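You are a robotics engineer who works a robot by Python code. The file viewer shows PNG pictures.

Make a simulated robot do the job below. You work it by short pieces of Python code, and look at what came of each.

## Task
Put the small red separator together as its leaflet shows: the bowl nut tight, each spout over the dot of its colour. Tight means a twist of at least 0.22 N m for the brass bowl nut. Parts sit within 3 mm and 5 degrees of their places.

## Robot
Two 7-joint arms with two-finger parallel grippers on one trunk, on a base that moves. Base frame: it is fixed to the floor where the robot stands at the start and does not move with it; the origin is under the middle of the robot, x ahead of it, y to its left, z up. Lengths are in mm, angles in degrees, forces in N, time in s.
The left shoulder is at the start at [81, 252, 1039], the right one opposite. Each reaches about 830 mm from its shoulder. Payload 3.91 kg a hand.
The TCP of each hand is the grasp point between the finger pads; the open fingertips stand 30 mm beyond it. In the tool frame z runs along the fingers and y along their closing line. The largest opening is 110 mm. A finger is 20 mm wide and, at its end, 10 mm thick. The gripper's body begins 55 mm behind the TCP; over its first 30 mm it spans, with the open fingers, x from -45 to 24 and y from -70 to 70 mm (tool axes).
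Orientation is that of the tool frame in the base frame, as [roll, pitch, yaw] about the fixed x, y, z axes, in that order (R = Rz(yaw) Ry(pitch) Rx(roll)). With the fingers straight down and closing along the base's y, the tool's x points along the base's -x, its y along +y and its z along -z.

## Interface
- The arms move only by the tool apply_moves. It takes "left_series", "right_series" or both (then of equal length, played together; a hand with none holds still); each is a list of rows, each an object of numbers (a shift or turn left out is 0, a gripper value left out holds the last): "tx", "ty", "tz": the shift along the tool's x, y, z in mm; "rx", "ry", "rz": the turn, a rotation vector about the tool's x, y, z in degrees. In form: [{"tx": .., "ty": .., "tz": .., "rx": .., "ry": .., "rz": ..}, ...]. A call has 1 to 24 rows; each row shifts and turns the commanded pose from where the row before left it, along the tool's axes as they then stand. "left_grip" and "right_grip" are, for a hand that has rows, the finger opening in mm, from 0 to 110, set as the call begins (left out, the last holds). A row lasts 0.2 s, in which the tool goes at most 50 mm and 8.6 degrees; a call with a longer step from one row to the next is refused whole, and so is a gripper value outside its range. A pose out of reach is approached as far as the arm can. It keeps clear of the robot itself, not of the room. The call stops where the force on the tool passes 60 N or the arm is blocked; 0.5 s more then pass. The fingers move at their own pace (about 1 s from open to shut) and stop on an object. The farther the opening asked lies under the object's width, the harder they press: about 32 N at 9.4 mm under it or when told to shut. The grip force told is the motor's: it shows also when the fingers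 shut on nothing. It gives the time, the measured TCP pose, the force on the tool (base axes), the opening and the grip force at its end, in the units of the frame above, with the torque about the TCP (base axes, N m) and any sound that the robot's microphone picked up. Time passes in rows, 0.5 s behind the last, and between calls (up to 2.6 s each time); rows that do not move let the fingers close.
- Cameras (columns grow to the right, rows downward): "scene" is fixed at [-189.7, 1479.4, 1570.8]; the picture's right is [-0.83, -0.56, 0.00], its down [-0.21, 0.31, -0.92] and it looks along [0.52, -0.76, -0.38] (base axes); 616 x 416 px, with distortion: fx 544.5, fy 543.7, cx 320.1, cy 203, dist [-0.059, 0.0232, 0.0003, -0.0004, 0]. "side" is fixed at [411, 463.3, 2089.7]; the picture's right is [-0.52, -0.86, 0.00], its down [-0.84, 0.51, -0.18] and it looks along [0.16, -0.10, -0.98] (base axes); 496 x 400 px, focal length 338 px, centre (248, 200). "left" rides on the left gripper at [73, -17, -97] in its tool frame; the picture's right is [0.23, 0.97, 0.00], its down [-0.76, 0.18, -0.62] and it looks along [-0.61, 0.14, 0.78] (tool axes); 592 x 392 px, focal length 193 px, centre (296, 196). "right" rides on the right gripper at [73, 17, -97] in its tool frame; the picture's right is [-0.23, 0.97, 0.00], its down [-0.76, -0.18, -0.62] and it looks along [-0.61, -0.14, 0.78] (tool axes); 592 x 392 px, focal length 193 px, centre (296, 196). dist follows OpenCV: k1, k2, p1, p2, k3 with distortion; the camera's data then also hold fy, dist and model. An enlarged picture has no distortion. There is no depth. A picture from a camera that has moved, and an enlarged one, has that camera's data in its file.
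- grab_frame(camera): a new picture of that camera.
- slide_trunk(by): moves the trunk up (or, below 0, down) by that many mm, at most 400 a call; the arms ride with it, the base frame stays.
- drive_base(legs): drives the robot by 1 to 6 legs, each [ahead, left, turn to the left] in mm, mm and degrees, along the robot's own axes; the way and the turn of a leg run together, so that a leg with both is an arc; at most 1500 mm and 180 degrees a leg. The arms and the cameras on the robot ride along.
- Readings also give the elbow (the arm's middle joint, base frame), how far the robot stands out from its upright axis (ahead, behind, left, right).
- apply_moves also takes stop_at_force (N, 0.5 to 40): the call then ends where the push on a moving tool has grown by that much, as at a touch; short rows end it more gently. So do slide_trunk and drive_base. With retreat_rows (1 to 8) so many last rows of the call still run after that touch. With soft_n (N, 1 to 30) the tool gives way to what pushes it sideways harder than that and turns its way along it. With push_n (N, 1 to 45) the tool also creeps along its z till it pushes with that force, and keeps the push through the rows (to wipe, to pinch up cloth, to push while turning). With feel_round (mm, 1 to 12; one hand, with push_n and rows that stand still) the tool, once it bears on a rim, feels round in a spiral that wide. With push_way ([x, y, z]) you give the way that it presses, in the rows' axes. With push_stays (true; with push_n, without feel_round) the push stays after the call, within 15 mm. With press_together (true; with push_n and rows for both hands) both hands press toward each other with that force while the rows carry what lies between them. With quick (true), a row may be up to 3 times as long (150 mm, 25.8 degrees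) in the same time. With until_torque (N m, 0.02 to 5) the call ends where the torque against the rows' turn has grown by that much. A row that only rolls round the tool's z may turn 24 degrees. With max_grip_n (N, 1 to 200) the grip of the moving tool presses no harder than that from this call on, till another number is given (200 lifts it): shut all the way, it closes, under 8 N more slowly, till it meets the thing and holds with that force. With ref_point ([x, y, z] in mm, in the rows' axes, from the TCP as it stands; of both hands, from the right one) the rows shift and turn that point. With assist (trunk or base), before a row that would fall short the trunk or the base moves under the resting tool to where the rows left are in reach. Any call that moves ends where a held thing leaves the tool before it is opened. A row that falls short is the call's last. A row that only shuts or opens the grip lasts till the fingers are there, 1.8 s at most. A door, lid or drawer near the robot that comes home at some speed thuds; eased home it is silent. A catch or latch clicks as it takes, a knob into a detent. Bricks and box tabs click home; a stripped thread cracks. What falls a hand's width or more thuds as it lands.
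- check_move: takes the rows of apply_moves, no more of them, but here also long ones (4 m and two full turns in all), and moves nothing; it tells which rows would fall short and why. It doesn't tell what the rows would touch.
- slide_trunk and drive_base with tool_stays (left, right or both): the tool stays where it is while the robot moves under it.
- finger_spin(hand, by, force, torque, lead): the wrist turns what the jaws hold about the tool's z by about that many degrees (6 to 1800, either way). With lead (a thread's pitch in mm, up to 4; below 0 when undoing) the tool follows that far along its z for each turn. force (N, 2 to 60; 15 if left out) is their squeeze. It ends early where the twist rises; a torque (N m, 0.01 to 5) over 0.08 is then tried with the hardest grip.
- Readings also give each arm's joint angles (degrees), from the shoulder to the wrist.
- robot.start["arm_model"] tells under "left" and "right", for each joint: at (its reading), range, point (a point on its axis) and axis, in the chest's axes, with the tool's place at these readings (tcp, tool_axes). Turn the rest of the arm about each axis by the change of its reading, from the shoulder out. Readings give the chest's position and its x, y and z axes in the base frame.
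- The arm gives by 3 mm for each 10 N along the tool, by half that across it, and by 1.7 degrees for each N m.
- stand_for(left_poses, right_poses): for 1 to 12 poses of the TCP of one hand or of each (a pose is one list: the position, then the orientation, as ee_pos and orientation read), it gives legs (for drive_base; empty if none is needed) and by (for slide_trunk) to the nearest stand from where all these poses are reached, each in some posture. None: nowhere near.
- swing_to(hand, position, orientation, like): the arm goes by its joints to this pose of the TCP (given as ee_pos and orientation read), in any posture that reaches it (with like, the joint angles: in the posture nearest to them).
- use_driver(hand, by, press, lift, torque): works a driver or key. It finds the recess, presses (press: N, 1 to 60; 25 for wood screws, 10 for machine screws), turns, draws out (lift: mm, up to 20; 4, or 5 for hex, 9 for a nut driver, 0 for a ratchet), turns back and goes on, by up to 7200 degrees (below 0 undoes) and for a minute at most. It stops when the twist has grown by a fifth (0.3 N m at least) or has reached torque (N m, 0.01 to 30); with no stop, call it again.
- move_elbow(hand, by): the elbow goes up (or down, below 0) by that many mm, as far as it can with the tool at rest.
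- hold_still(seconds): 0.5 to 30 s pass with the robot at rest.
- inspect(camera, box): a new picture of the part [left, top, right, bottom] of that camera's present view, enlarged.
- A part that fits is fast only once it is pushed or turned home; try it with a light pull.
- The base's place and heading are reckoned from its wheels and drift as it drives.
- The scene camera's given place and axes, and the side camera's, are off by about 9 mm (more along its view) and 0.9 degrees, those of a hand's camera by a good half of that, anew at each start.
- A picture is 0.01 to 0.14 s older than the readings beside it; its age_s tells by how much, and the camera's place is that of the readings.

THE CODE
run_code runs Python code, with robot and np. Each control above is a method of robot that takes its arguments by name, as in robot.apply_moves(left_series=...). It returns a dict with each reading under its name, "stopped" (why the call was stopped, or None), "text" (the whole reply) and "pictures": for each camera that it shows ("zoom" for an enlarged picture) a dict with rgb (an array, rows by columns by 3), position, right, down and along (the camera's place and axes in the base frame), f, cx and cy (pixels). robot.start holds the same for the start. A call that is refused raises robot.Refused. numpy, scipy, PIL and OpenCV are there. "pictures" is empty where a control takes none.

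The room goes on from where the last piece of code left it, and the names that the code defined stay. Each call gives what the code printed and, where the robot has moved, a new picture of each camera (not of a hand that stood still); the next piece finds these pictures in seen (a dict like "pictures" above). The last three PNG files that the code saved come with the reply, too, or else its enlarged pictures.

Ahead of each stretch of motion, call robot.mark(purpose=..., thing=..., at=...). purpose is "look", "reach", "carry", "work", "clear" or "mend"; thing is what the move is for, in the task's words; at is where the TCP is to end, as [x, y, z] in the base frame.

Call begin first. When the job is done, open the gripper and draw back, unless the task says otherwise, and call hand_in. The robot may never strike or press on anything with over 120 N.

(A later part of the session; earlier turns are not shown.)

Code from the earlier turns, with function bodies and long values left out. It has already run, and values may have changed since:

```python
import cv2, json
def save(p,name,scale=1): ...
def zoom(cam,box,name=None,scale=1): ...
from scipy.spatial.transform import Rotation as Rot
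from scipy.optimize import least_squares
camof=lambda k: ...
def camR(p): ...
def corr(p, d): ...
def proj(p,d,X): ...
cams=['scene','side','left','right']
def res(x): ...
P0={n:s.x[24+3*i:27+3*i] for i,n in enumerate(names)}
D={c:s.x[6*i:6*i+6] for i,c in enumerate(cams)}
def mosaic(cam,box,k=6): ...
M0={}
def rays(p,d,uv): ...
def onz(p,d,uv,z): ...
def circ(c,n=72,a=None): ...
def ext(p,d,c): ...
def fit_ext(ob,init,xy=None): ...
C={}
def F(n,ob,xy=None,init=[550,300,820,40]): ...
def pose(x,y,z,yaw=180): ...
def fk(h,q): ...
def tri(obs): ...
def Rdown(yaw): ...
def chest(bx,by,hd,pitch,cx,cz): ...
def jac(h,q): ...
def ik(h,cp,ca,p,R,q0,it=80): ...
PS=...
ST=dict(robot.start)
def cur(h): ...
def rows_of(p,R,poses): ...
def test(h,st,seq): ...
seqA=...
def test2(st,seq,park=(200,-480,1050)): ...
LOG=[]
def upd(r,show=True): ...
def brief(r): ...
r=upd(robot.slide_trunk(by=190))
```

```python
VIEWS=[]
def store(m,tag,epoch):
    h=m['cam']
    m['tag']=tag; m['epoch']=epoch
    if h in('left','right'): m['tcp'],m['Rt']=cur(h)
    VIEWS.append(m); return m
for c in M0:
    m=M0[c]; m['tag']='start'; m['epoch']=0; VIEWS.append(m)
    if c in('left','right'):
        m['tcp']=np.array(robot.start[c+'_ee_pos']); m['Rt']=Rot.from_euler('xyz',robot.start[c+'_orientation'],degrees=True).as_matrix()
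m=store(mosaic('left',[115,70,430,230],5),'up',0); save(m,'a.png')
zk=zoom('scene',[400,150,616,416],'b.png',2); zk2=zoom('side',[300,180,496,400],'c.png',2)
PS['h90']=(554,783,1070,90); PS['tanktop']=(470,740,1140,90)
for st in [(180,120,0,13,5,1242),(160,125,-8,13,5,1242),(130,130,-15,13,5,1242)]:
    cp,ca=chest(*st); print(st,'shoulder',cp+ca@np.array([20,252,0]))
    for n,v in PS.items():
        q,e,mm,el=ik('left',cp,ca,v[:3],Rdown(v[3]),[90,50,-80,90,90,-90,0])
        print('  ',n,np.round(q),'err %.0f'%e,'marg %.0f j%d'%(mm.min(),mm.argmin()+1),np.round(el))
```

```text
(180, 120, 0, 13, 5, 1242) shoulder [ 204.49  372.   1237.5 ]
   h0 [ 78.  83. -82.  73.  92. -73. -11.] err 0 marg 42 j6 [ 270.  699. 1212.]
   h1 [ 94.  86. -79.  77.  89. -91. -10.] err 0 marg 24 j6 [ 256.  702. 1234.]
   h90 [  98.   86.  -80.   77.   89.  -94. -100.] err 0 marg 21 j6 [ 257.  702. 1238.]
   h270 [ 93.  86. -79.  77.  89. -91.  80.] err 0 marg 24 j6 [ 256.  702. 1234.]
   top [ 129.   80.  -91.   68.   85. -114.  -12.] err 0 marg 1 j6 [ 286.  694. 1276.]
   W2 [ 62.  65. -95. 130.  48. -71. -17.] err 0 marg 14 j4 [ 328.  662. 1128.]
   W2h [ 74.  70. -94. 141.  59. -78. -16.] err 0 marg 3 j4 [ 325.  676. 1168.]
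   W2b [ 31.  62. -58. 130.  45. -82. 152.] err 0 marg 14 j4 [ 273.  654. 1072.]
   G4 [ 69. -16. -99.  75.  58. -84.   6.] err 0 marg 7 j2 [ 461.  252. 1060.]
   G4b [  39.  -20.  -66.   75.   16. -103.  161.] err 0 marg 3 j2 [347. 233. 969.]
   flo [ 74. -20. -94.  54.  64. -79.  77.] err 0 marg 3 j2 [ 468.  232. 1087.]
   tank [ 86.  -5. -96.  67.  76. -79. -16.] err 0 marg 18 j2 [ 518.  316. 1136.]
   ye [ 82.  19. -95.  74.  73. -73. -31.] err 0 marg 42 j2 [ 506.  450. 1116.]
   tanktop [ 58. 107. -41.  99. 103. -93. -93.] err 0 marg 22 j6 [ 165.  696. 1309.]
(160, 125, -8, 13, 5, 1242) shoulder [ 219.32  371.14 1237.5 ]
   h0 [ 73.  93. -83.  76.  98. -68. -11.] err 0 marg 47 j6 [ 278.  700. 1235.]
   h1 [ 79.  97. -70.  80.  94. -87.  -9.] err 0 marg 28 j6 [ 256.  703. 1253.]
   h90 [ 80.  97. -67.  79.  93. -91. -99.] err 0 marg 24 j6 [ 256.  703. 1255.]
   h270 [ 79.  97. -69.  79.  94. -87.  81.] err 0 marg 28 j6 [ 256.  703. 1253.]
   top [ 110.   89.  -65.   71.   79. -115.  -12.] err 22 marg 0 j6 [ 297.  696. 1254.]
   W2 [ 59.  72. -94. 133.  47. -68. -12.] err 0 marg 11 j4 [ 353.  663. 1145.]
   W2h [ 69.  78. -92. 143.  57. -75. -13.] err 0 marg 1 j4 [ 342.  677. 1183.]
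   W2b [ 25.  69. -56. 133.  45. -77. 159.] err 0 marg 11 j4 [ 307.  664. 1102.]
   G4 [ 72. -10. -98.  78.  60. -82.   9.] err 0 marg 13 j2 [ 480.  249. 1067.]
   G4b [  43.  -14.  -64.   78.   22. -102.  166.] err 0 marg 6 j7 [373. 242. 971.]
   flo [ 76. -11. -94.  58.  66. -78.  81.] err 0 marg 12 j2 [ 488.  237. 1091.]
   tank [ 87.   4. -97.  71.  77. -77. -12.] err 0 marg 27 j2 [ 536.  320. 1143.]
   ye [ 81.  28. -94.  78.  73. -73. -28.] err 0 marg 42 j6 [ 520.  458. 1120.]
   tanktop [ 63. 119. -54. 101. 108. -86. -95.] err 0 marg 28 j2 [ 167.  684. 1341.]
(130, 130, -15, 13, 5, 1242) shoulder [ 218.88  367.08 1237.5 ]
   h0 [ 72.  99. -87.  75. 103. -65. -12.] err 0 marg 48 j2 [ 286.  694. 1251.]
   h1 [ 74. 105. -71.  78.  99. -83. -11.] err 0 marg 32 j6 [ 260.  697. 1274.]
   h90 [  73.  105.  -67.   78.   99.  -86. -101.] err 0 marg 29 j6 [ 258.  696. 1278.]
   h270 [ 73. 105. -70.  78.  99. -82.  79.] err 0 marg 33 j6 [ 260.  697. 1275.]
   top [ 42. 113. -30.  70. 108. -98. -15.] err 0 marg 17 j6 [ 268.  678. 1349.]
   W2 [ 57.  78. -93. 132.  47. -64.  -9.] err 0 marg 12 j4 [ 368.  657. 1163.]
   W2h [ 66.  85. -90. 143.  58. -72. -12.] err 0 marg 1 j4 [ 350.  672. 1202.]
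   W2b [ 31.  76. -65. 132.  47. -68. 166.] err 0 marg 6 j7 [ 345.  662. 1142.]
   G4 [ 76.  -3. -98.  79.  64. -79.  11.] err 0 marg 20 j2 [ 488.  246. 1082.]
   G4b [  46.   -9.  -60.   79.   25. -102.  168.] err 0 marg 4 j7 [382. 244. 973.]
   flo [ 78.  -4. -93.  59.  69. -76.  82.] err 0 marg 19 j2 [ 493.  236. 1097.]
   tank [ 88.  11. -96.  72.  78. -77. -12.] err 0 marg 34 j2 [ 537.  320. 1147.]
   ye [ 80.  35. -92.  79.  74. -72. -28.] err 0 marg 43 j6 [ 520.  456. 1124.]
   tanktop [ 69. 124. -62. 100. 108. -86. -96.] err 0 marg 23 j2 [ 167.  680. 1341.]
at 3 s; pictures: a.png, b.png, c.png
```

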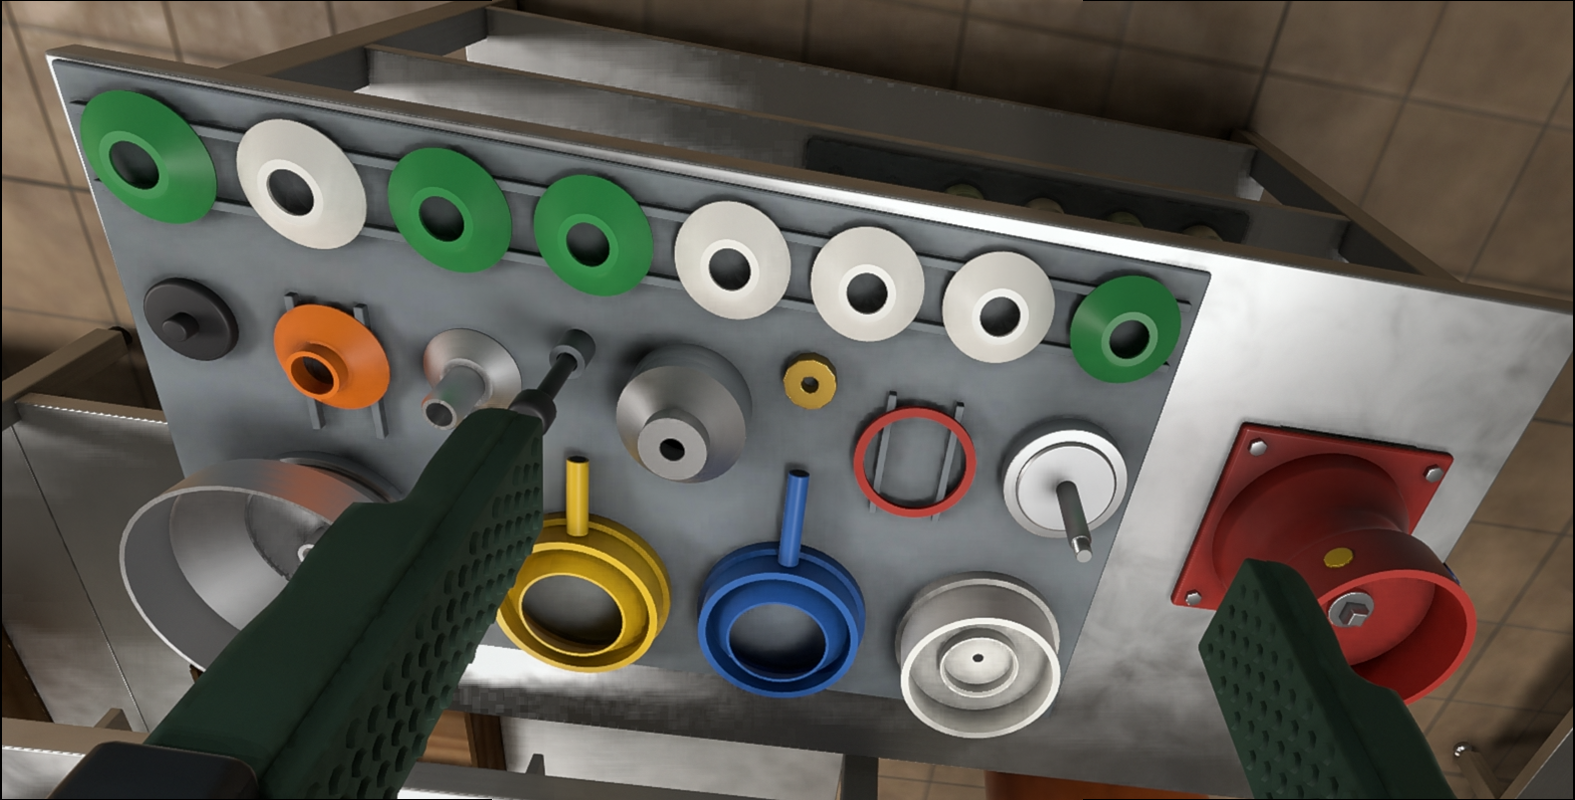

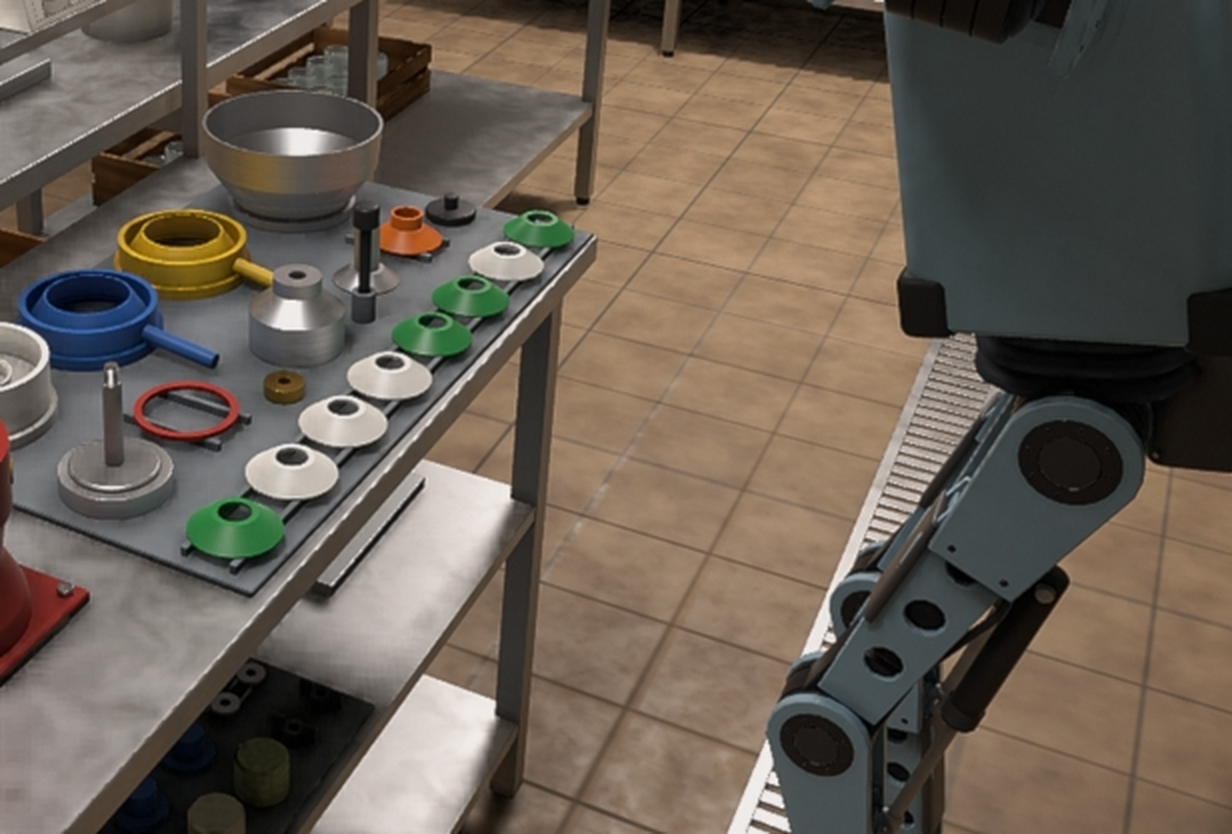

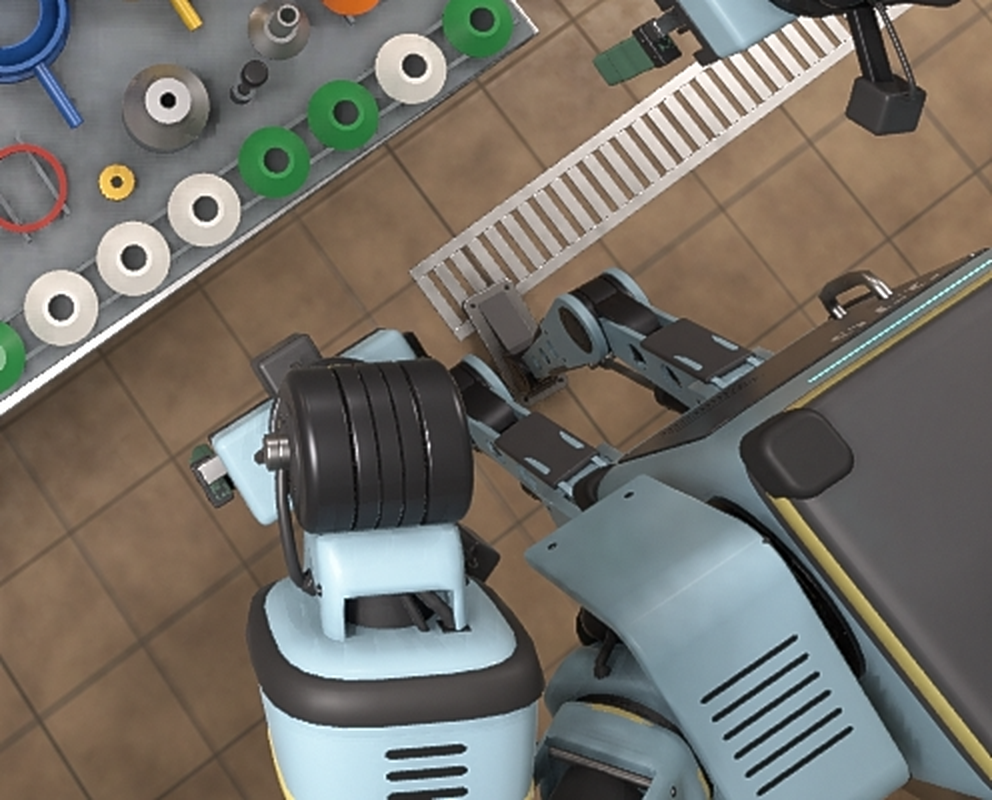

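```python
print('toe',onz(zk2,D['side'],[(495/2,285/2)],30))
print(robot.check_move(right_series=rows_of(*cur('right'),[((310,-360,1080),Rdown(180))]))['text'])
def test2(st,seq,park=(310,-360,1080)):
    Rz=Rot.from_euler('z',st[2],degrees=True).as_matrix()
    poses=[(Rz.T@(np.array(v[:3],float)-[st[0],st[1],0]),Rz.T@Rdown(v[3])) for v in seq]
    rr=rows_of(*cur('right'),[(park,Rdown(180))]*(len(seq)))
    r=robot.check_move(left_series=rows_of(*cur('left'),poses),right_series=rr); return r
seqA=[(545,573,1000,180),(545,573,875,180),(554,783,1100,180),(554,783,935,180),(554,783,1070,180),(440,410,880,110),(433,397,820,110),(440,410,880,110),(457,-53,900,110),(457,-53,820,110),(457,-53,950,110),(554,600,1070,110),(554,783,1070,110),(554,783,950,110),(554,783,1220,150)]
for st in [(180,120,0),(155,125,-6),(130,130,-12),(95,140,-20)]:
    r=test2(st,seqA); print(st,chest(*st,13,5,1242)[0]+chest(*st,13,5,1242)[1]@[20,252,0],r['text'],'\n')
```

```text
toe [[  99.89 -132.48   30.  ]]
every row is in reach
(180, 120, 0) [ 204.49  372.   1237.5 ] every row is in reach 

(155, 125, -6) [ 205.69  373.06 1237.5 ] every row is in reach 

(130, 130, -12) [ 206.35  371.4  1237.5 ] every row is in reach 

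(95, 140, -20) [ 204.2   368.43 1237.5 ] every row is in reach
at 3 s; pictures: scene, side
```

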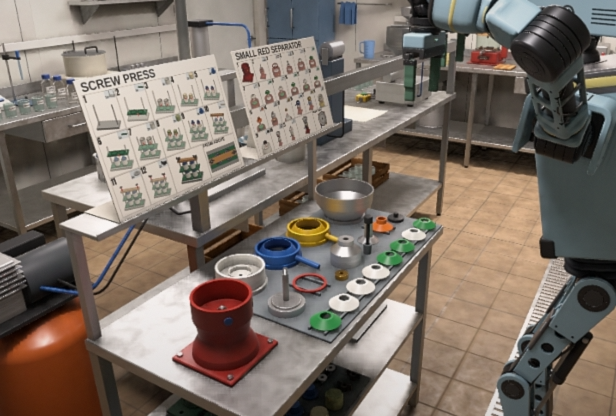

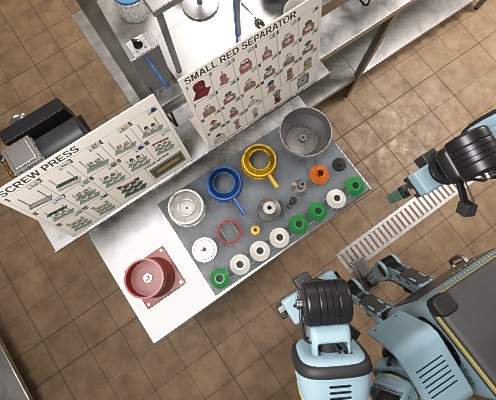

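```python
robot.mark(purpose='reach',thing='bowl base with spindle',at=[545,573,875])
r=upd(robot.drive_base(legs=[[122,144,-12]])); print(r['text'])
```

```text
t 5.4 stop None | p [ 501.7  452.1 1351.6] o [180.    0.1 168.6] F [-0.5  0.4 -0.5] M [-0.01  0.02  0.  ] w 110.0 gf 0.1 q [  21.  129.   21.  107.  136. -102.   27.]
t: 5.4
left_ee_pos: [501.7, 452.1, 1351.6]
left_orientation: [180.0, 0.1, 168.6]
left_wrist_force: [-0.5, 0.4, -0.5]
left_moment: [-0.01, 0.02, 0.0]
left_grip_width: 110.0
left_grip_force: 0.1
left_joint angles: [21.1, 128.6, 20.8, 106.9, 136.5, -102.0, 26.8]
left_elbow: [254.7, 619.7, 1456.1]
right_ee_pos: [503.9, 107.0, 1371.5]
right_orientation: [179.6, -0.6, 167.8]
right_wrist_force: [0.6, 0.7, -0.1]
right_moment: [0.0, 0.05, 0.01]
right_grip_width: 109.9
right_grip_force: 0.1
right_joint angles: [134.2, -1.8, -71.3, 68.7, -63.7, 115.2, -97.4]
right_elbow: [390.3, -138.2, 1418.5]
trunk travel left (down, up): [-490.0, 24.0]
robot x, y, heading: [132.9, 127.3, -11.4]
stands out: [415.0, 280.0, 585.0, 313.0]
chest position: [139.1, 128.1, 1242.5]
chest axes: [[0.9549, -0.1948, -0.2239], [0.1999, 0.9798, 0.0003], [0.2193, -0.045, 0.9746]]
at 5 s; pictures: scene, right, left, side
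```

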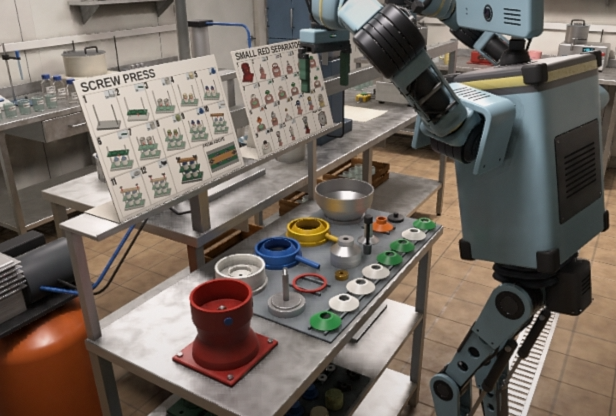

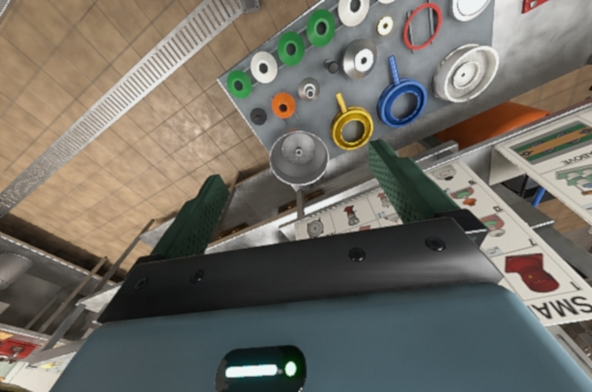

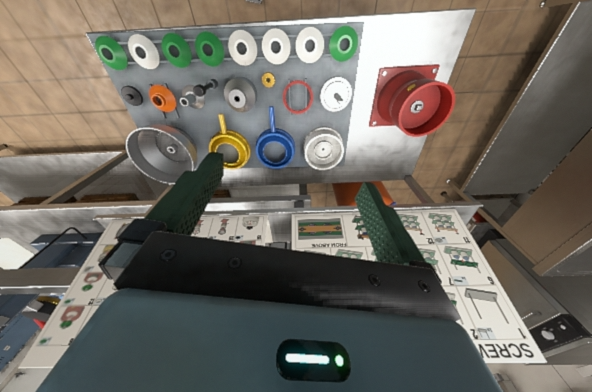

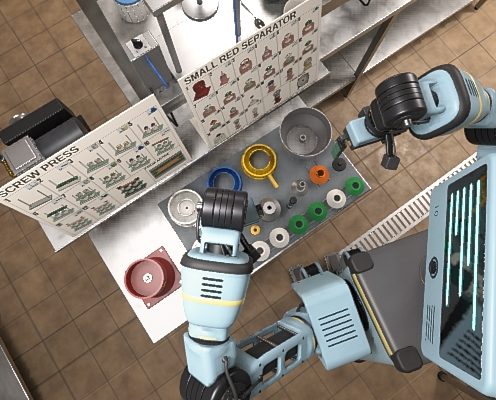

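```python
from scipy import ndimage as ndi
m=store(mosaic('left',[85,15,470,195],5),'drv',1)
# parts: xy ; circles: (part,z,r)
XY={n:P0[n][:2].copy() for n in ['G1','G2','G3','G4','W1','W2','W3','W4']}
for n,c in dict(house='h_out',base='b_step',ring='ring_o',hood='hood_top',nut='nut',orange='or_top',dist='di_top',flo='fl_disc',plug='pl_top',blue='bl_o',yellow='ye_o',cham='ch_o',tank='ta_o').items(): XY[n]=C[c][:2].copy()
ZR=dict(d_hole=[812.5,13.5],d_top=[812.5,18.3],d_rim=[797.3,38],h_out=[934,66.1],h_in=[934,59.9],ring_o=[800.5,46.2],ring_i=[800.5,38.9],hood_top=[860.7,23],hood_hole=[860.7,8.5],or_top=[826.5,16.7],or_hole=[826.5,13],or_rim=[797,38],di_top=[856.5,11.7],di_hole=[856.5,8.5],sp_o=[824.2,66.1],sp_i=[824.2,59.8],sp_c=[830.5,42],ch_o=[844.8,66.1],ch_i=[844.8,59.8],ch_hole=[815,5],ta_o=[889.6,99],ta_nip=[829,12],ta_niph=[829,7],nut_h=[800.4,6.3],fl_d=[796,28],b_sh=[806.5,46.9])
ZR={k:np.array(v,float) for k,v in ZR.items()}
CI=[(n,k) for n in ['G1','G2','G3','G4','W1','W2','W3','W4'] for k in('d_hole','d_rim')]+[('house','h_out'),('house','h_in'),('ring','ring_o'),('ring','ring_i'),('hood','hood_top'),('hood','hood_hole'),('orange','or_top'),('orange','or_hole'),('orange','or_rim'),('dist','di_top'),('dist','di_hole'),('blue','sp_o'),('blue','sp_i'),('yellow','sp_o'),('yellow','sp_i'),('cham','ch_o'),('cham','ch_i'),('cham','ch_hole'),('tank','ta_o'),('tank','ta_nip'),('tank','ta_niph'),('nut','nut_h'),('flo','fl_d'),('base','b_sh')]
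EP=np.zeros(3)  # epoch 0 -> 1
def vpose(v,Dc=None,ep=None,dv=None):
    d=(D if Dc is None else Dc)[v['cam']]; ep=EP if ep is None else ep
    c,R=corr(v,d)
    dv=v.get('dv',np.zeros(6)) if dv is None else dv
    if v['cam'] in('left','right'):
        Q=Rot.from_rotvec(np.radians(dv[3:])).as_matrix(); c=v['tcp']+dv[:3]+Q@(c-v['tcp']); R=Q@R
    if v['epoch']==0 or v['cam'] in('scene','side'):
        Q=Rot.from_euler('z',ep[2],degrees=True).as_matrix(); c=Q@c+[ep[0],ep[1],0]; R=Q@R
    return c,R
def vproj(v,X,cR=None):
    c,R=vpose(v) if cR is None else cR; q=(np.atleast_2d(X)-c)@R
    return np.stack([v['f']*q[:,0]/q[:,2]+v['cx'],v['f']*q[:,1]/q[:,2]+v['cy']],1)
def vray(v,uv,cR=None):
    c,R=vpose(v) if cR is None else cR; uv=np.atleast_2d(np.array(uv,float))
    return c,np.c_[(uv[:,0]-v['cx'])/v['f'],(uv[:,1]-v['cy'])/v['f'],np.ones(len(uv))]@R.T
def vonz(v,uv,z):
    c,w=vray(v,uv); return c+w*((z-c[2])/w[:,2])[:,None]
def overlay(v,circles,name,crop=None,scale=1,col=(255,0,255)):
    im=v['rgb'].copy()
    if scale!=1: im=cv2.resize(im,None,fx=scale,fy=scale,interpolation=cv2.INTER_CUBIC)
    for c in circles:
        u=vproj(v,circ(c,48) if len(c)==4 and np.ndim(c)==1 else c)*scale-0.5
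        for p in u:
            if np.all(np.abs(p)<1e4): cv2.circle(im,(int(round(p[0]*16)),int(round(p[1]*16))),16,col,-1,cv2.LINE_AA,4)
    if crop: im=im[int(crop[1]*scale):int(crop[3]*scale),int(crop[0]*scale):int(crop[2]*scale)]
    save(im,name)
allc=lambda: [np.r_[XY[n],ZR[k]] for n,k in CI]
overlay(m,allc(),'a.png'); overlay(VIEWS[4],allc(),'b.png')
```

```text
at 5 s; pictures: a.png, b.png
```

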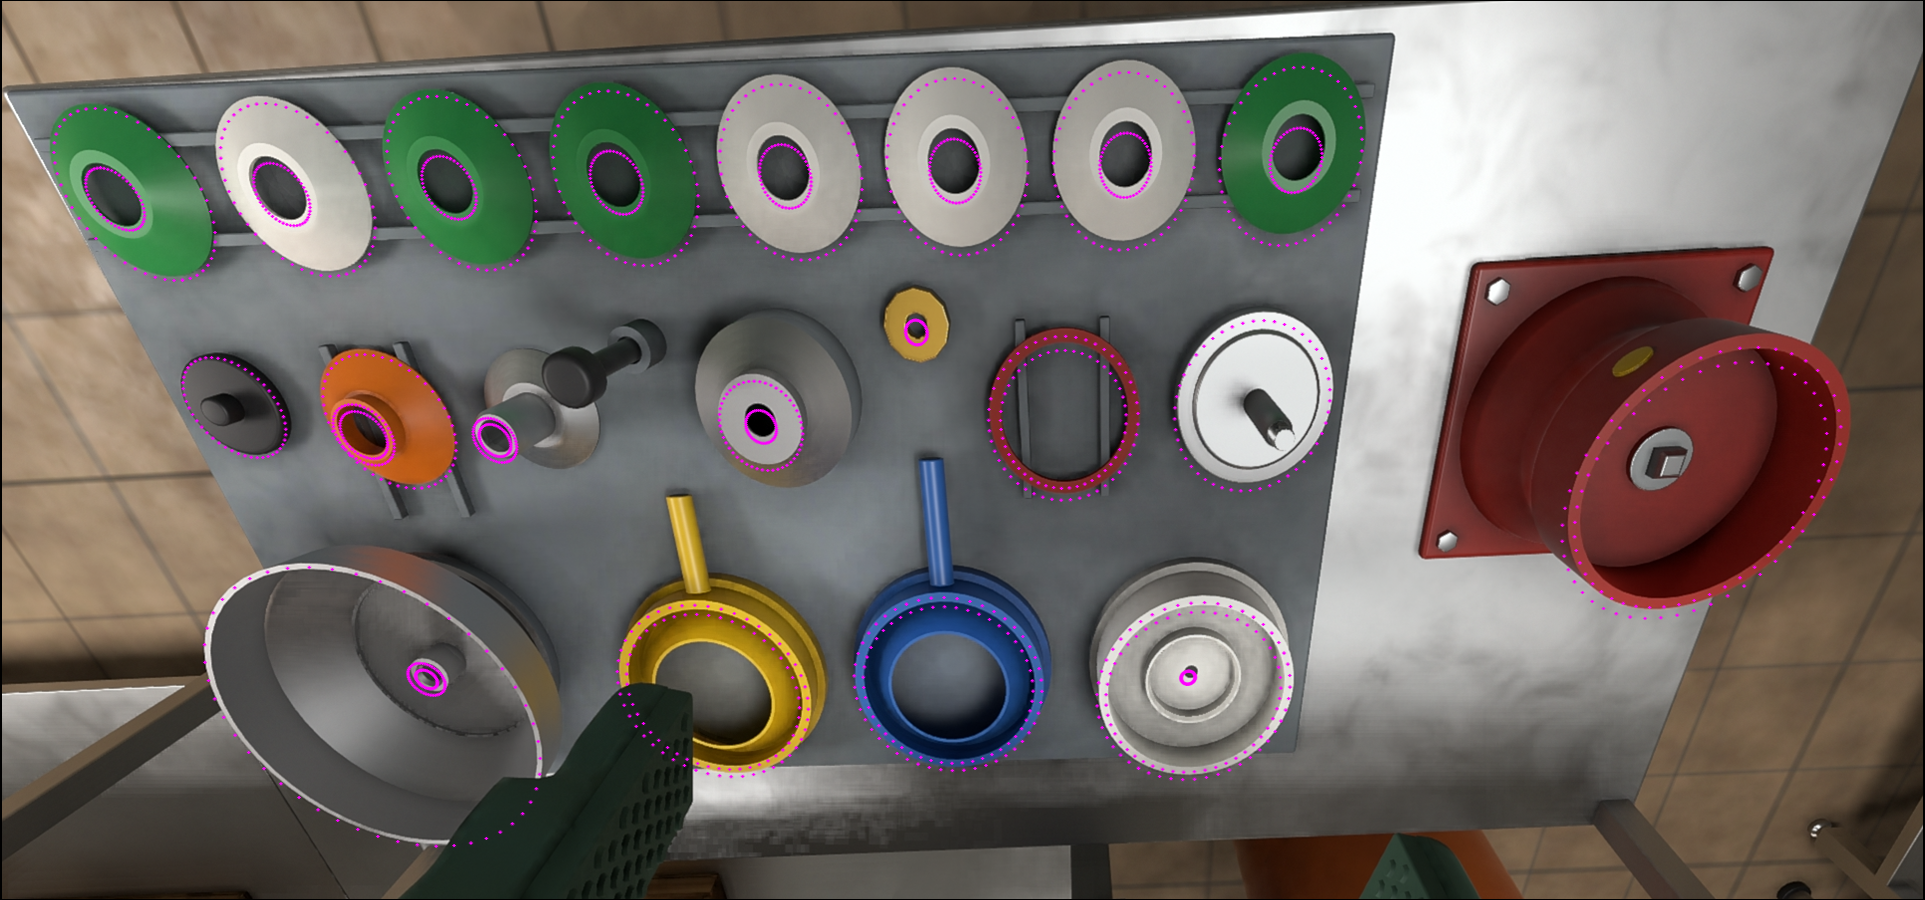

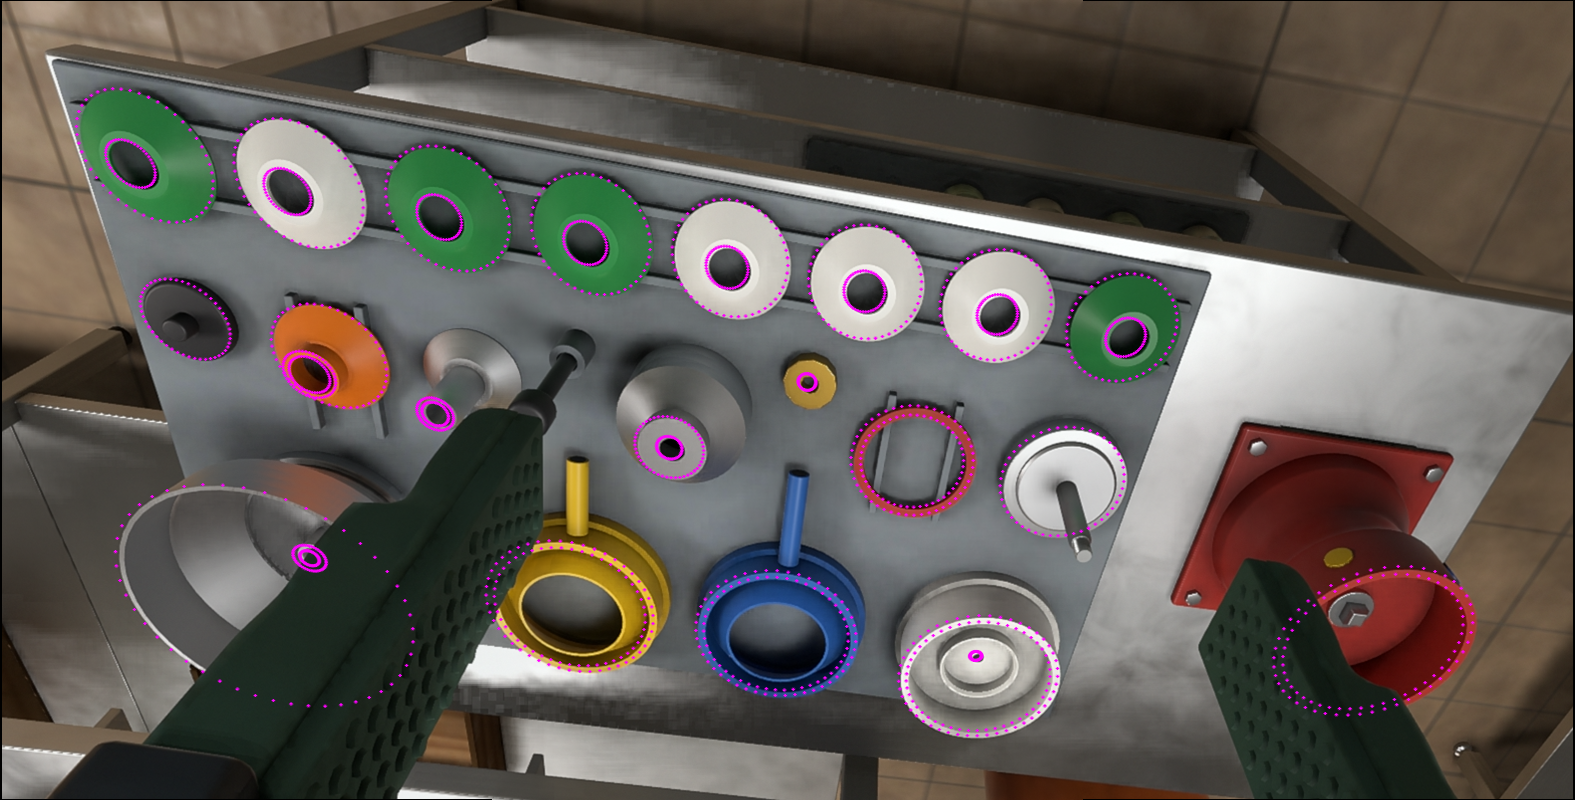

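```python
from scipy.sparse import lil_matrix
def vimg(v):
    if 'img' not in v: v['img']=np.stack([ndi.gaussian_filter(np.sqrt(v['rgb'][...,i].astype(np.float32)+4),0.9) for i in range(3)],-1)
    return v['img']
def edges(v,c,win,n=48,thr=0.18,arc=None,tilt=None):
    a=np.linspace(0,2*np.pi,n,endpoint=False) if arc is None else np.radians(np.linspace(arc[0],arc[1],n))
    cR=vpose(v); X=circ(c,a=a)
    q=(X-cR[0])@cR[1]
    if q[:,2].min()<20: return np.zeros((0,2))
    u=vproj(v,X,cR); t=vproj(v,circ(c,a=a+1e-3),cR)-u; t/=np.linalg.norm(t,axis=1)[:,None]; nn=np.c_[t[:,1],-t[:,0]]
    w=max(win*v['f']/q[:,2].mean(),2.0); s=np.arange(-w-1,w+1.01,0.25)
    im=vimg(v); H,W=im.shape[:2]
    prof=0
    for off in(-1.0,0,1.0):
        pts=u[:,None,:]+s[None,:,None]*nn[:,None,:]+off*t[:,None,:]-0.5
        prof=prof+np.stack([ndi.map_coordinates(im[...,i],[pts[...,1],pts[...,0]],order=1,mode='nearest') for i in range(3)],-1)/3
    g=np.linalg.norm(prof[:,4:]-prof[:,:-4],axis=2); sg=s[2:-2]
    out=[]
    for i in range(len(a)):
        if not(w+4<u[i,0]<W-w-4 and w+4<u[i,1]<H-w-4): continue
        j=np.argmax(g[i]*np.exp(-0.5*(sg/w/1.2)**2))
        lo,hi=max(j-3,0),min(j+4,len(sg)); j=lo+np.argmax(g[i,lo:hi])
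        if j<2 or j>len(sg)-3 or g[i,j]<thr: continue
        if v['cam']=='left' and v.get('fmask') is not None:
            pp=u[i]+sg[j]*nn[i]
            if v['fmask'][int(pp[1]),int(pp[0])]: continue
        ww=np.clip(g[i,max(j-4,0):j+5]-0.6*g[i,j],0,None); o=(ww*sg[max(j-4,0):j+5]).sum()/ww.sum()
        out.append(u[i]+o*nn[i])
    return np.array(out).reshape(-1,2)
def cres(v,cR,c,uv):
    # distance in px from the projected circle
    o,w=vray(v,uv,cR); P=o+w*((c[2]-o[2])/w[:,2])[:,None]
    a=np.arctan2(P[:,1]-c[1],P[:,0]-c[0]); u=vproj(v,circ(c,a=a),cR); t=vproj(v,circ(c,a=a+1e-3),cR)-u; t/=np.linalg.norm(t,axis=1)[:,None]
    return (uv-u)[:,0]*t[:,1]-(uv-u)[:,1]*t[:,0]
def collect(v,win,gone=()):
    v['E']=[(n,k,e) for n,k in CI if n not in gone and n not in v.get('gone',()) for e in [edges(v,np.r_[XY[n],ZR[k]],win,n=32)] if len(e)>=10]
EXTRA=[]   # functions of (Dc,ep,poses) giving residuals
def BA(views,verbose=True,sv=(0.35,0.06)):
    global EP
    pn=list(XY); kn=list(ZR); hv=[i for i,v in enumerate(views) if v['cam'] in('left','right')]
    x0=np.concatenate([D[c] for c in cams]+[EP]+[XY[n] for n in pn]+[ZR[k] for k in kn]+[views[i].get('dv',np.zeros(6)) for i in hv])
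    o1=27; o2=o1+2*len(pn); o3=o2+2*len(kn)
    def un(x): return {c:x[6*i:6*i+6] for i,c in enumerate(cams)},x[24:27],{n:x[o1+2*i:o1+2*i+2] for i,n in enumerate(pn)},{k:x[o2+2*i:o2+2*i+2] for i,k in enumerate(kn)},{i:x[o3+6*j:o3+6*j+6] for j,i in enumerate(hv)}
    pk=[]
    for v in views:
        pk.append((np.concatenate([e for _,_,e in v['E']]),np.concatenate([[pn.index(n)]*len(e) for n,_,e in v['E']]),np.concatenate([[kn.index(k)]*len(e) for _,k,e in v['E']])))
    def vres(v,cR,uv,xy,zr):
        o,w=vray(v,uv,cR); P=o+w*((zr[:,0]-o[2])/w[:,2])[:,None]
        a=np.arctan2(P[:,1]-xy[:,1],P[:,0]-xy[:,0])
        f=lambda a: vproj(v,np.c_[xy[:,0]+zr[:,1]*np.cos(a),xy[:,1]+zr[:,1]*np.sin(a),zr[:,0]],cR)
        u=f(a); t=f(a+1e-3)-u; t/=np.linalg.norm(t,axis=1)[:,None]
        return (uv-u)[:,0]*t[:,1]-(uv-u)[:,1]*t[:,0]
    def res(x,parts=False):
        Dc,ep,xy,zr,dv=un(x); r=[]; A=x[o1:o2].reshape(-1,2); B=x[o2:o3].reshape(-1,2)
        for i,v in enumerate(views):
            e=vres(v,vpose(v,Dc,ep,dv.get(i)),pk[i][0],A[pk[i][1]],B[pk[i][2]])
            if parts: r.append(e); continue
            e=e/v.get('sig',0.6)
            r.append(0.4*np.sign(e)*np.sqrt(np.log1p(e*e)))
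        if parts: return r
        for i,c in enumerate(cams): r.append(Dc[c]/(np.array([5,5,9,.5,.5,.5]) if i<2 else np.array([3,3,5,.3,.3,.3])))
        for i in hv: r.append(dv[i]/np.repeat(sv,3))
        r.append((x[o1:o3]-x0[o1:o3])/20)
        for f in EXTRA: r.append(f(Dc,ep,xy,zr))
        return np.concatenate(r)
    s=least_squares(res,x0,max_nfev=25,x_scale='jac')
    Dc,EP,xy,zr,dv=un(s.x); D.update(Dc); XY.update(xy); ZR.update(zr)
    for i in hv: views[i]['dv']=dv[i]
    if verbose:
        sd=np.sqrt(np.diag(np.linalg.inv(s.jac.T@s.jac)))
        for c in cams: print(c,D[c])
        print('sd left',sd[12:18],'EP',EP,'sd house',sd[o1+2*pn.index('house'):][:2],sd[o2+2*kn.index('h_out')])
        for v,e in zip(views,res(s.x,True)): print(' ',v['cam'],v['tag'],len(e),'med %.2f'%np.median(np.abs(e)),v.get('dv',''))
pts=dict(G1=(1298,147),W1=(1125,154),W3=(784,169),G4=(113,196))
A=np.array([XY[n] for n in pts]); B=vonz(m,list(pts.values()),812.5)[:,:2]
s=least_squares(lambda e:((A@Rot.from_euler('z',e[2],degrees=True).as_matrix()[:2,:2].T+e[:2])-B).ravel(),np.zeros(3)); EP=s.x; print(EP,s.fun)
Q=Rot.from_euler('z',EP[2],degrees=True).as_matrix()[:2,:2]
for n in XY: XY[n]=Q@XY[n]+EP[:2]
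for win in (2.5,1.6,1.2):
    for v in VIEWS: collect(v,win)
    BA(VIEWS,win==1.2)
print({k:np.round(v,1).tolist() for k,v in XY.items()}); print({k:np.round(v,1).tolist() for k,v in ZR.items()})
zf1=zoom('left',[130,130,260,260],'a.png',2); zf2=zoom('left',[330,160,460,290],'b.png',2)
```

```text
[-1.74 -3.12  0.37] [ 0.26 -0.41 -0.02  0.25 -0.39 -0.03  0.16  0.18]
scene [-1.83  4.91  6.09 -0.54 -0.46  0.21]
side [-3.76 -1.85 -5.61  0.37  0.08 -0.18]
left [ 0.25 -3.13 -7.4   0.18 -0.04  0.27]
right [ 0.01  2.66  1.83 -0.12  0.2   0.09]
sd left [1.8  1.72 2.35 0.06 0.1  0.12] EP [-2.53 -3.96  0.29] sd house [2.18 2.06] 2.2429423687233587
  scene start 1102 med 0.16 
  side start 1277 med 0.14 
  left start 1118 med 0.18 [-0.1   0.22  0.08  0.06 -0.   -0.02]
  right start 1136 med 0.22 [ 0.03 -0.01  0.02  0.01 -0.    0.  ]
  left up 1181 med 0.14 [ 0.04 -0.23 -0.14 -0.08  0.04  0.01]
  left drv 1255 med 0.12 [-0.    0.    0.07  0.02 -0.04 -0.  ]
{'G1': [420.4, 576.1], 'G2': [440.9, 215.3], 'G3': [446.1, 125.1], 'G4': [456.4, -55.5], 'W1': [425.6, 486.0], 'W2': [430.7, 395.8], 'W3': [435.8, 305.6], 'W4': [451.3, 34.8], 'house': [548.8, 783.6], 'base': [541.4, 573.0], 'ring': [552.9, 458.0], 'hood': [547.6, 286.8], 'nut': [507.7, 369.9], 'orange': [566.8, 38.9], 'dist': [561.5, 131.7], 'flo': [562.1, -54.7], 'plug': [520.8, 205.9], 'blue': [723.2, 382.3], 'yellow': [732.7, 216.9], 'cham': [713.5, 552.7], 'tank': [723.8, 20.2]}
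{'d_hole': [812.5, 13.5], 'd_top': [812.5, 18.3], 'd_rim': [797.3, 38.2], 'h_out': [934.3, 66.2], 'h_in': [934.4, 60.0], 'ring_o': [800.7, 46.2], 'ring_i': [800.8, 39.0], 'hood_top': [861.1, 23.2], 'hood_hole': [861.2, 8.2], 'or_top': [826.5, 17.1], 'or_hole': [826.6, 13.5], 'or_rim': [797.1, 38.3], 'di_top': [853.2, 11.3], 'di_hole': [853.3, 8.4], 'sp_o': [825.0, 66.3], 'sp_i': [824.9, 59.9], 'sp_c': [830.5, 42.0], 'ch_o': [845.0, 66.4], 'ch_i': [845.0, 60.0], 'ch_hole': [815.1, 4.5], 'ta_o': [890.4, 99.5], 'ta_nip': [827.0, 12.2], 'ta_niph': [827.2, 8.7], 'nut_h': [800.8, 6.1], 'fl_d': [797.7, 27.4], 'b_sh': [806.3, 46.7]}
at 5 s; pictures: a.png, b.png
```

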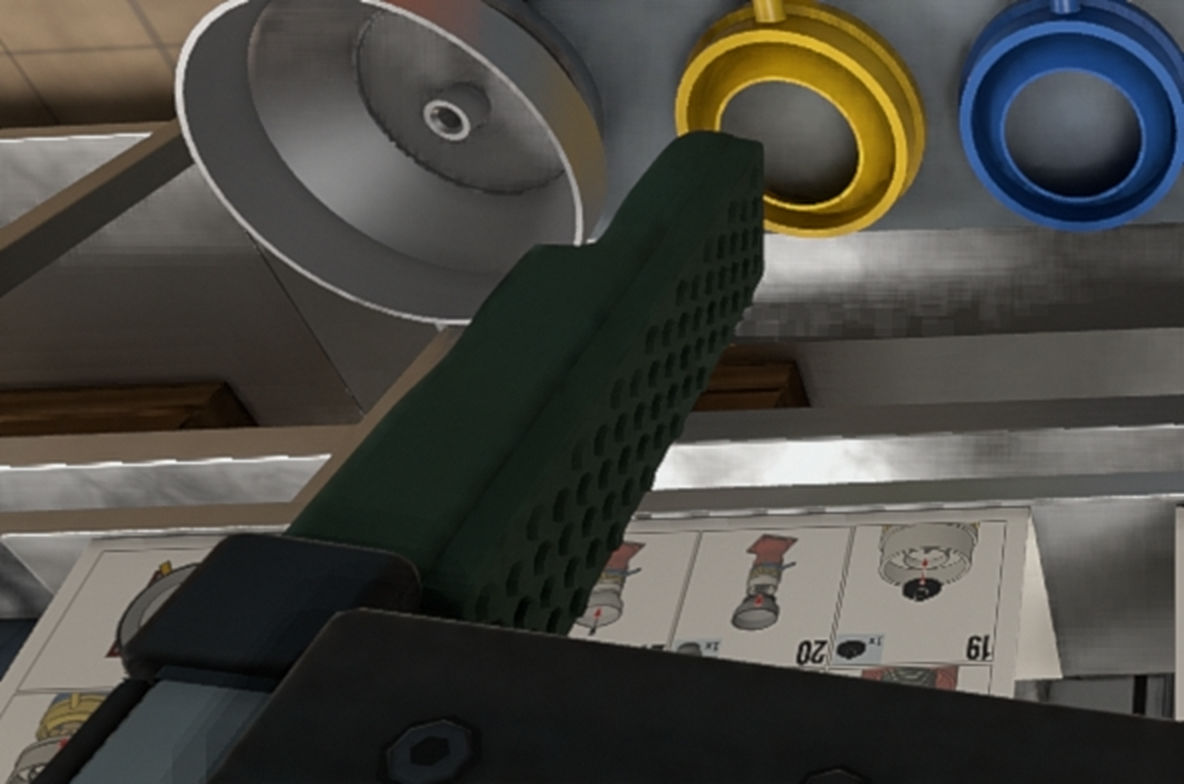

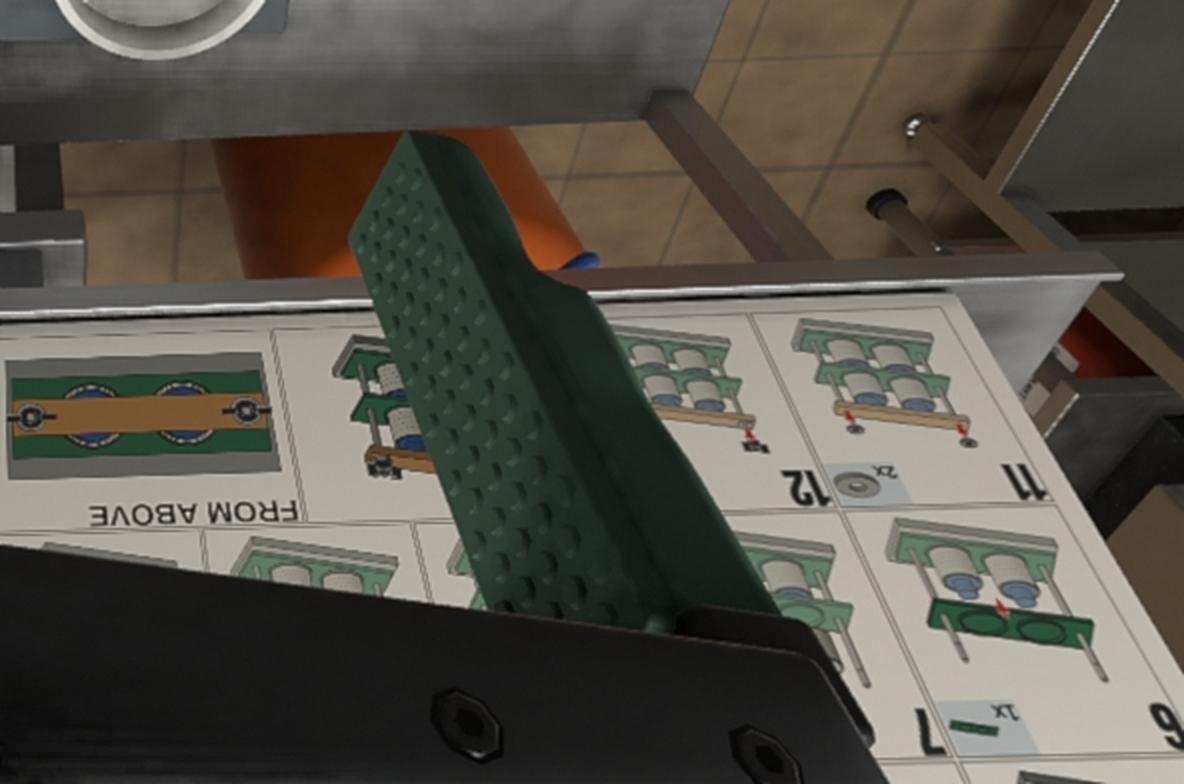

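```python
def hv(z,tag='tmp'):
    z=dict(z); z['cam']='left'; z['epoch']=1; z['tag']=tag; z['tcp'],z['Rt']=cur('left'); return z
vf1,vf2=hv(zf1),hv(zf2)
FP=[(vf1,(763,143),(10,-55,30)),(vf1,(764,274),(-10,-55,30)),(vf2,(408,131),(10,55,30)),(vf2,(349,238),(-10,55,30))]
def tool_hit(v,uv,axis,val):
    c,w=vray(v,uv); c=v['Rt'].T@(c-v['tcp']); w=w@v['Rt']; return c+w*((val-c[axis])/w[:,axis])[:,None]
for v,uv,X in FP: print(X,tool_hit(v,np.array(uv)/2,2,30),tool_hit(v,np.array(uv)/2,1,X[1]))
def fing(Dc,ep,xy,zr):
    return np.concatenate([(vproj(v,v['tcp']+v['Rt']@np.array(X),vpose(v,Dc,ep))[0]-np.array(uv)/2)/1.5 for v,uv,X in FP])
EXTRA[:]=[fing]
BA(VIEWS)
for v,uv,X in FP: print(X,tool_hit(v,np.array(uv)/2,2,30),tool_hit(v,np.array(uv)/2,1,X[1]))
print('step',tool_hit(vf2,np.array([(540,268),(587,292),(660,430),(775,610),(470,150)])/2,0,10),tool_hit(vf1,np.array([(597,240),(535,246),(430,372),(290,530),(680,138)])/2,0,10))
print({k:np.round(v,1).tolist() for k,v in XY.items()}); print({k:np.round(v,1).tolist() for k,v in ZR.items()})
```

```text
(10, -55, 30) [[  4.9  -58.12  30.  ]] [[ 11.01 -55.    19.23]]
(-10, -55, 30) [[-14.59 -58.1   30.  ]] [[ -6.95 -55.    19.31]]
(10, 55, 30) [[ 5.   55.26 30.  ]] [[ 5.25 55.   29.55]]
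(-10, 55, 30) [[-14.47  55.09  30.  ]] [[-14.36  55.    29.84]]
scene [-0.91  9.16  4.74 -0.54 -0.45  0.21]
side [-4.09  1.54 -2.7   0.36  0.08 -0.18]
left [ 2.73 -6.91 -5.89  0.18 -0.05  0.27]
right [ 1.25 -1.62  2.82 -0.1   0.19  0.09]
sd left [0.31 0.25 0.53 0.06 0.09 0.1 ] EP [-2.1  -3.44  0.29] sd house [1.04 0.88] 1.1246958765128543
  scene start 1102 med 0.16 
  side start 1277 med 0.14 
  left start 1118 med 0.18 [-0.07  0.2   0.12  0.05 -0.   -0.02]
  right start 1136 med 0.22 [-0.    0.02 -0.02  0.01 -0.01  0.  ]
  left up 1181 med 0.14 [ 0.07 -0.25 -0.13 -0.08  0.04  0.01]
  left drv 1255 med 0.12 [ 0.01 -0.01  0.1   0.02 -0.04  0.  ]
(10, -55, 30) [[  9.44 -55.15  30.  ]] [[  9.73 -55.    29.48]]
(-10, -55, 30) [[ -9.53 -55.13  30.  ]] [[ -9.22 -55.    29.57]]
(10, 55, 30) [[ 9.52 55.19 30.  ]] [[ 9.71 55.   29.67]]
(-10, 55, 30) [[-9.42 55.03 30.  ]] [[-9.39 55.   29.95]]
step [[ 10.    63.64   3.79]
 [ 10.    68.36   0.79]
 [ 10.    67.22 -20.16]
 [ 10.    68.23 -40.45]
 [ 10.    63.04  27.43]] [[ 10.   -63.74   3.22]
 [ 10.   -68.42   0.31]
 [ 10.   -68.15 -20.11]
 [ 10.   -68.39 -38.96]
 [ 10.   -63.5   26.37]]
{'G1': [418.3, 578.5], 'G2': [438.8, 217.7], 'G3': [444.0, 127.5], 'G4': [454.3, -53.0], 'W1': [423.5, 488.4], 'W2': [428.6, 398.2], 'W3': [433.7, 307.9], 'W4': [449.2, 37.2], 'house': [546.7, 785.9], 'base': [539.3, 575.3], 'ring': [550.8, 460.4], 'hood': [545.5, 289.2], 'nut': [505.6, 372.3], 'orange': [564.7, 41.3], 'dist': [559.4, 134.1], 'flo': [560.0, -52.3], 'plug': [520.8, 205.9], 'blue': [721.1, 384.6], 'yellow': [730.5, 219.2], 'cham': [711.4, 555.1], 'tank': [721.6, 22.6]}
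{'d_hole': [809.1, 13.5], 'd_top': [812.5, 18.3], 'd_rim': [793.9, 38.2], 'h_out': [930.8, 66.2], 'h_in': [930.9, 60.0], 'ring_o': [797.3, 46.2], 'ring_i': [797.3, 38.9], 'hood_top': [857.7, 23.2], 'hood_hole': [857.7, 8.2], 'or_top': [823.0, 17.1], 'or_hole': [823.2, 13.5], 'or_rim': [793.7, 38.3], 'di_top': [849.7, 11.3], 'di_hole': [849.8, 8.4], 'sp_o': [821.5, 66.3], 'sp_i': [821.4, 59.9], 'sp_c': [830.5, 42.0], 'ch_o': [841.5, 66.4], 'ch_i': [841.5, 60.0], 'ch_hole': [811.6, 4.5], 'ta_o': [886.9, 99.4], 'ta_nip': [823.5, 12.2], 'ta_niph': [823.7, 8.7], 'nut_h': [797.3, 6.1], 'fl_d': [794.3, 27.4], 'b_sh': [802.8, 46.7]}
at 5 s; pictures: none, as the robot has not moved
```

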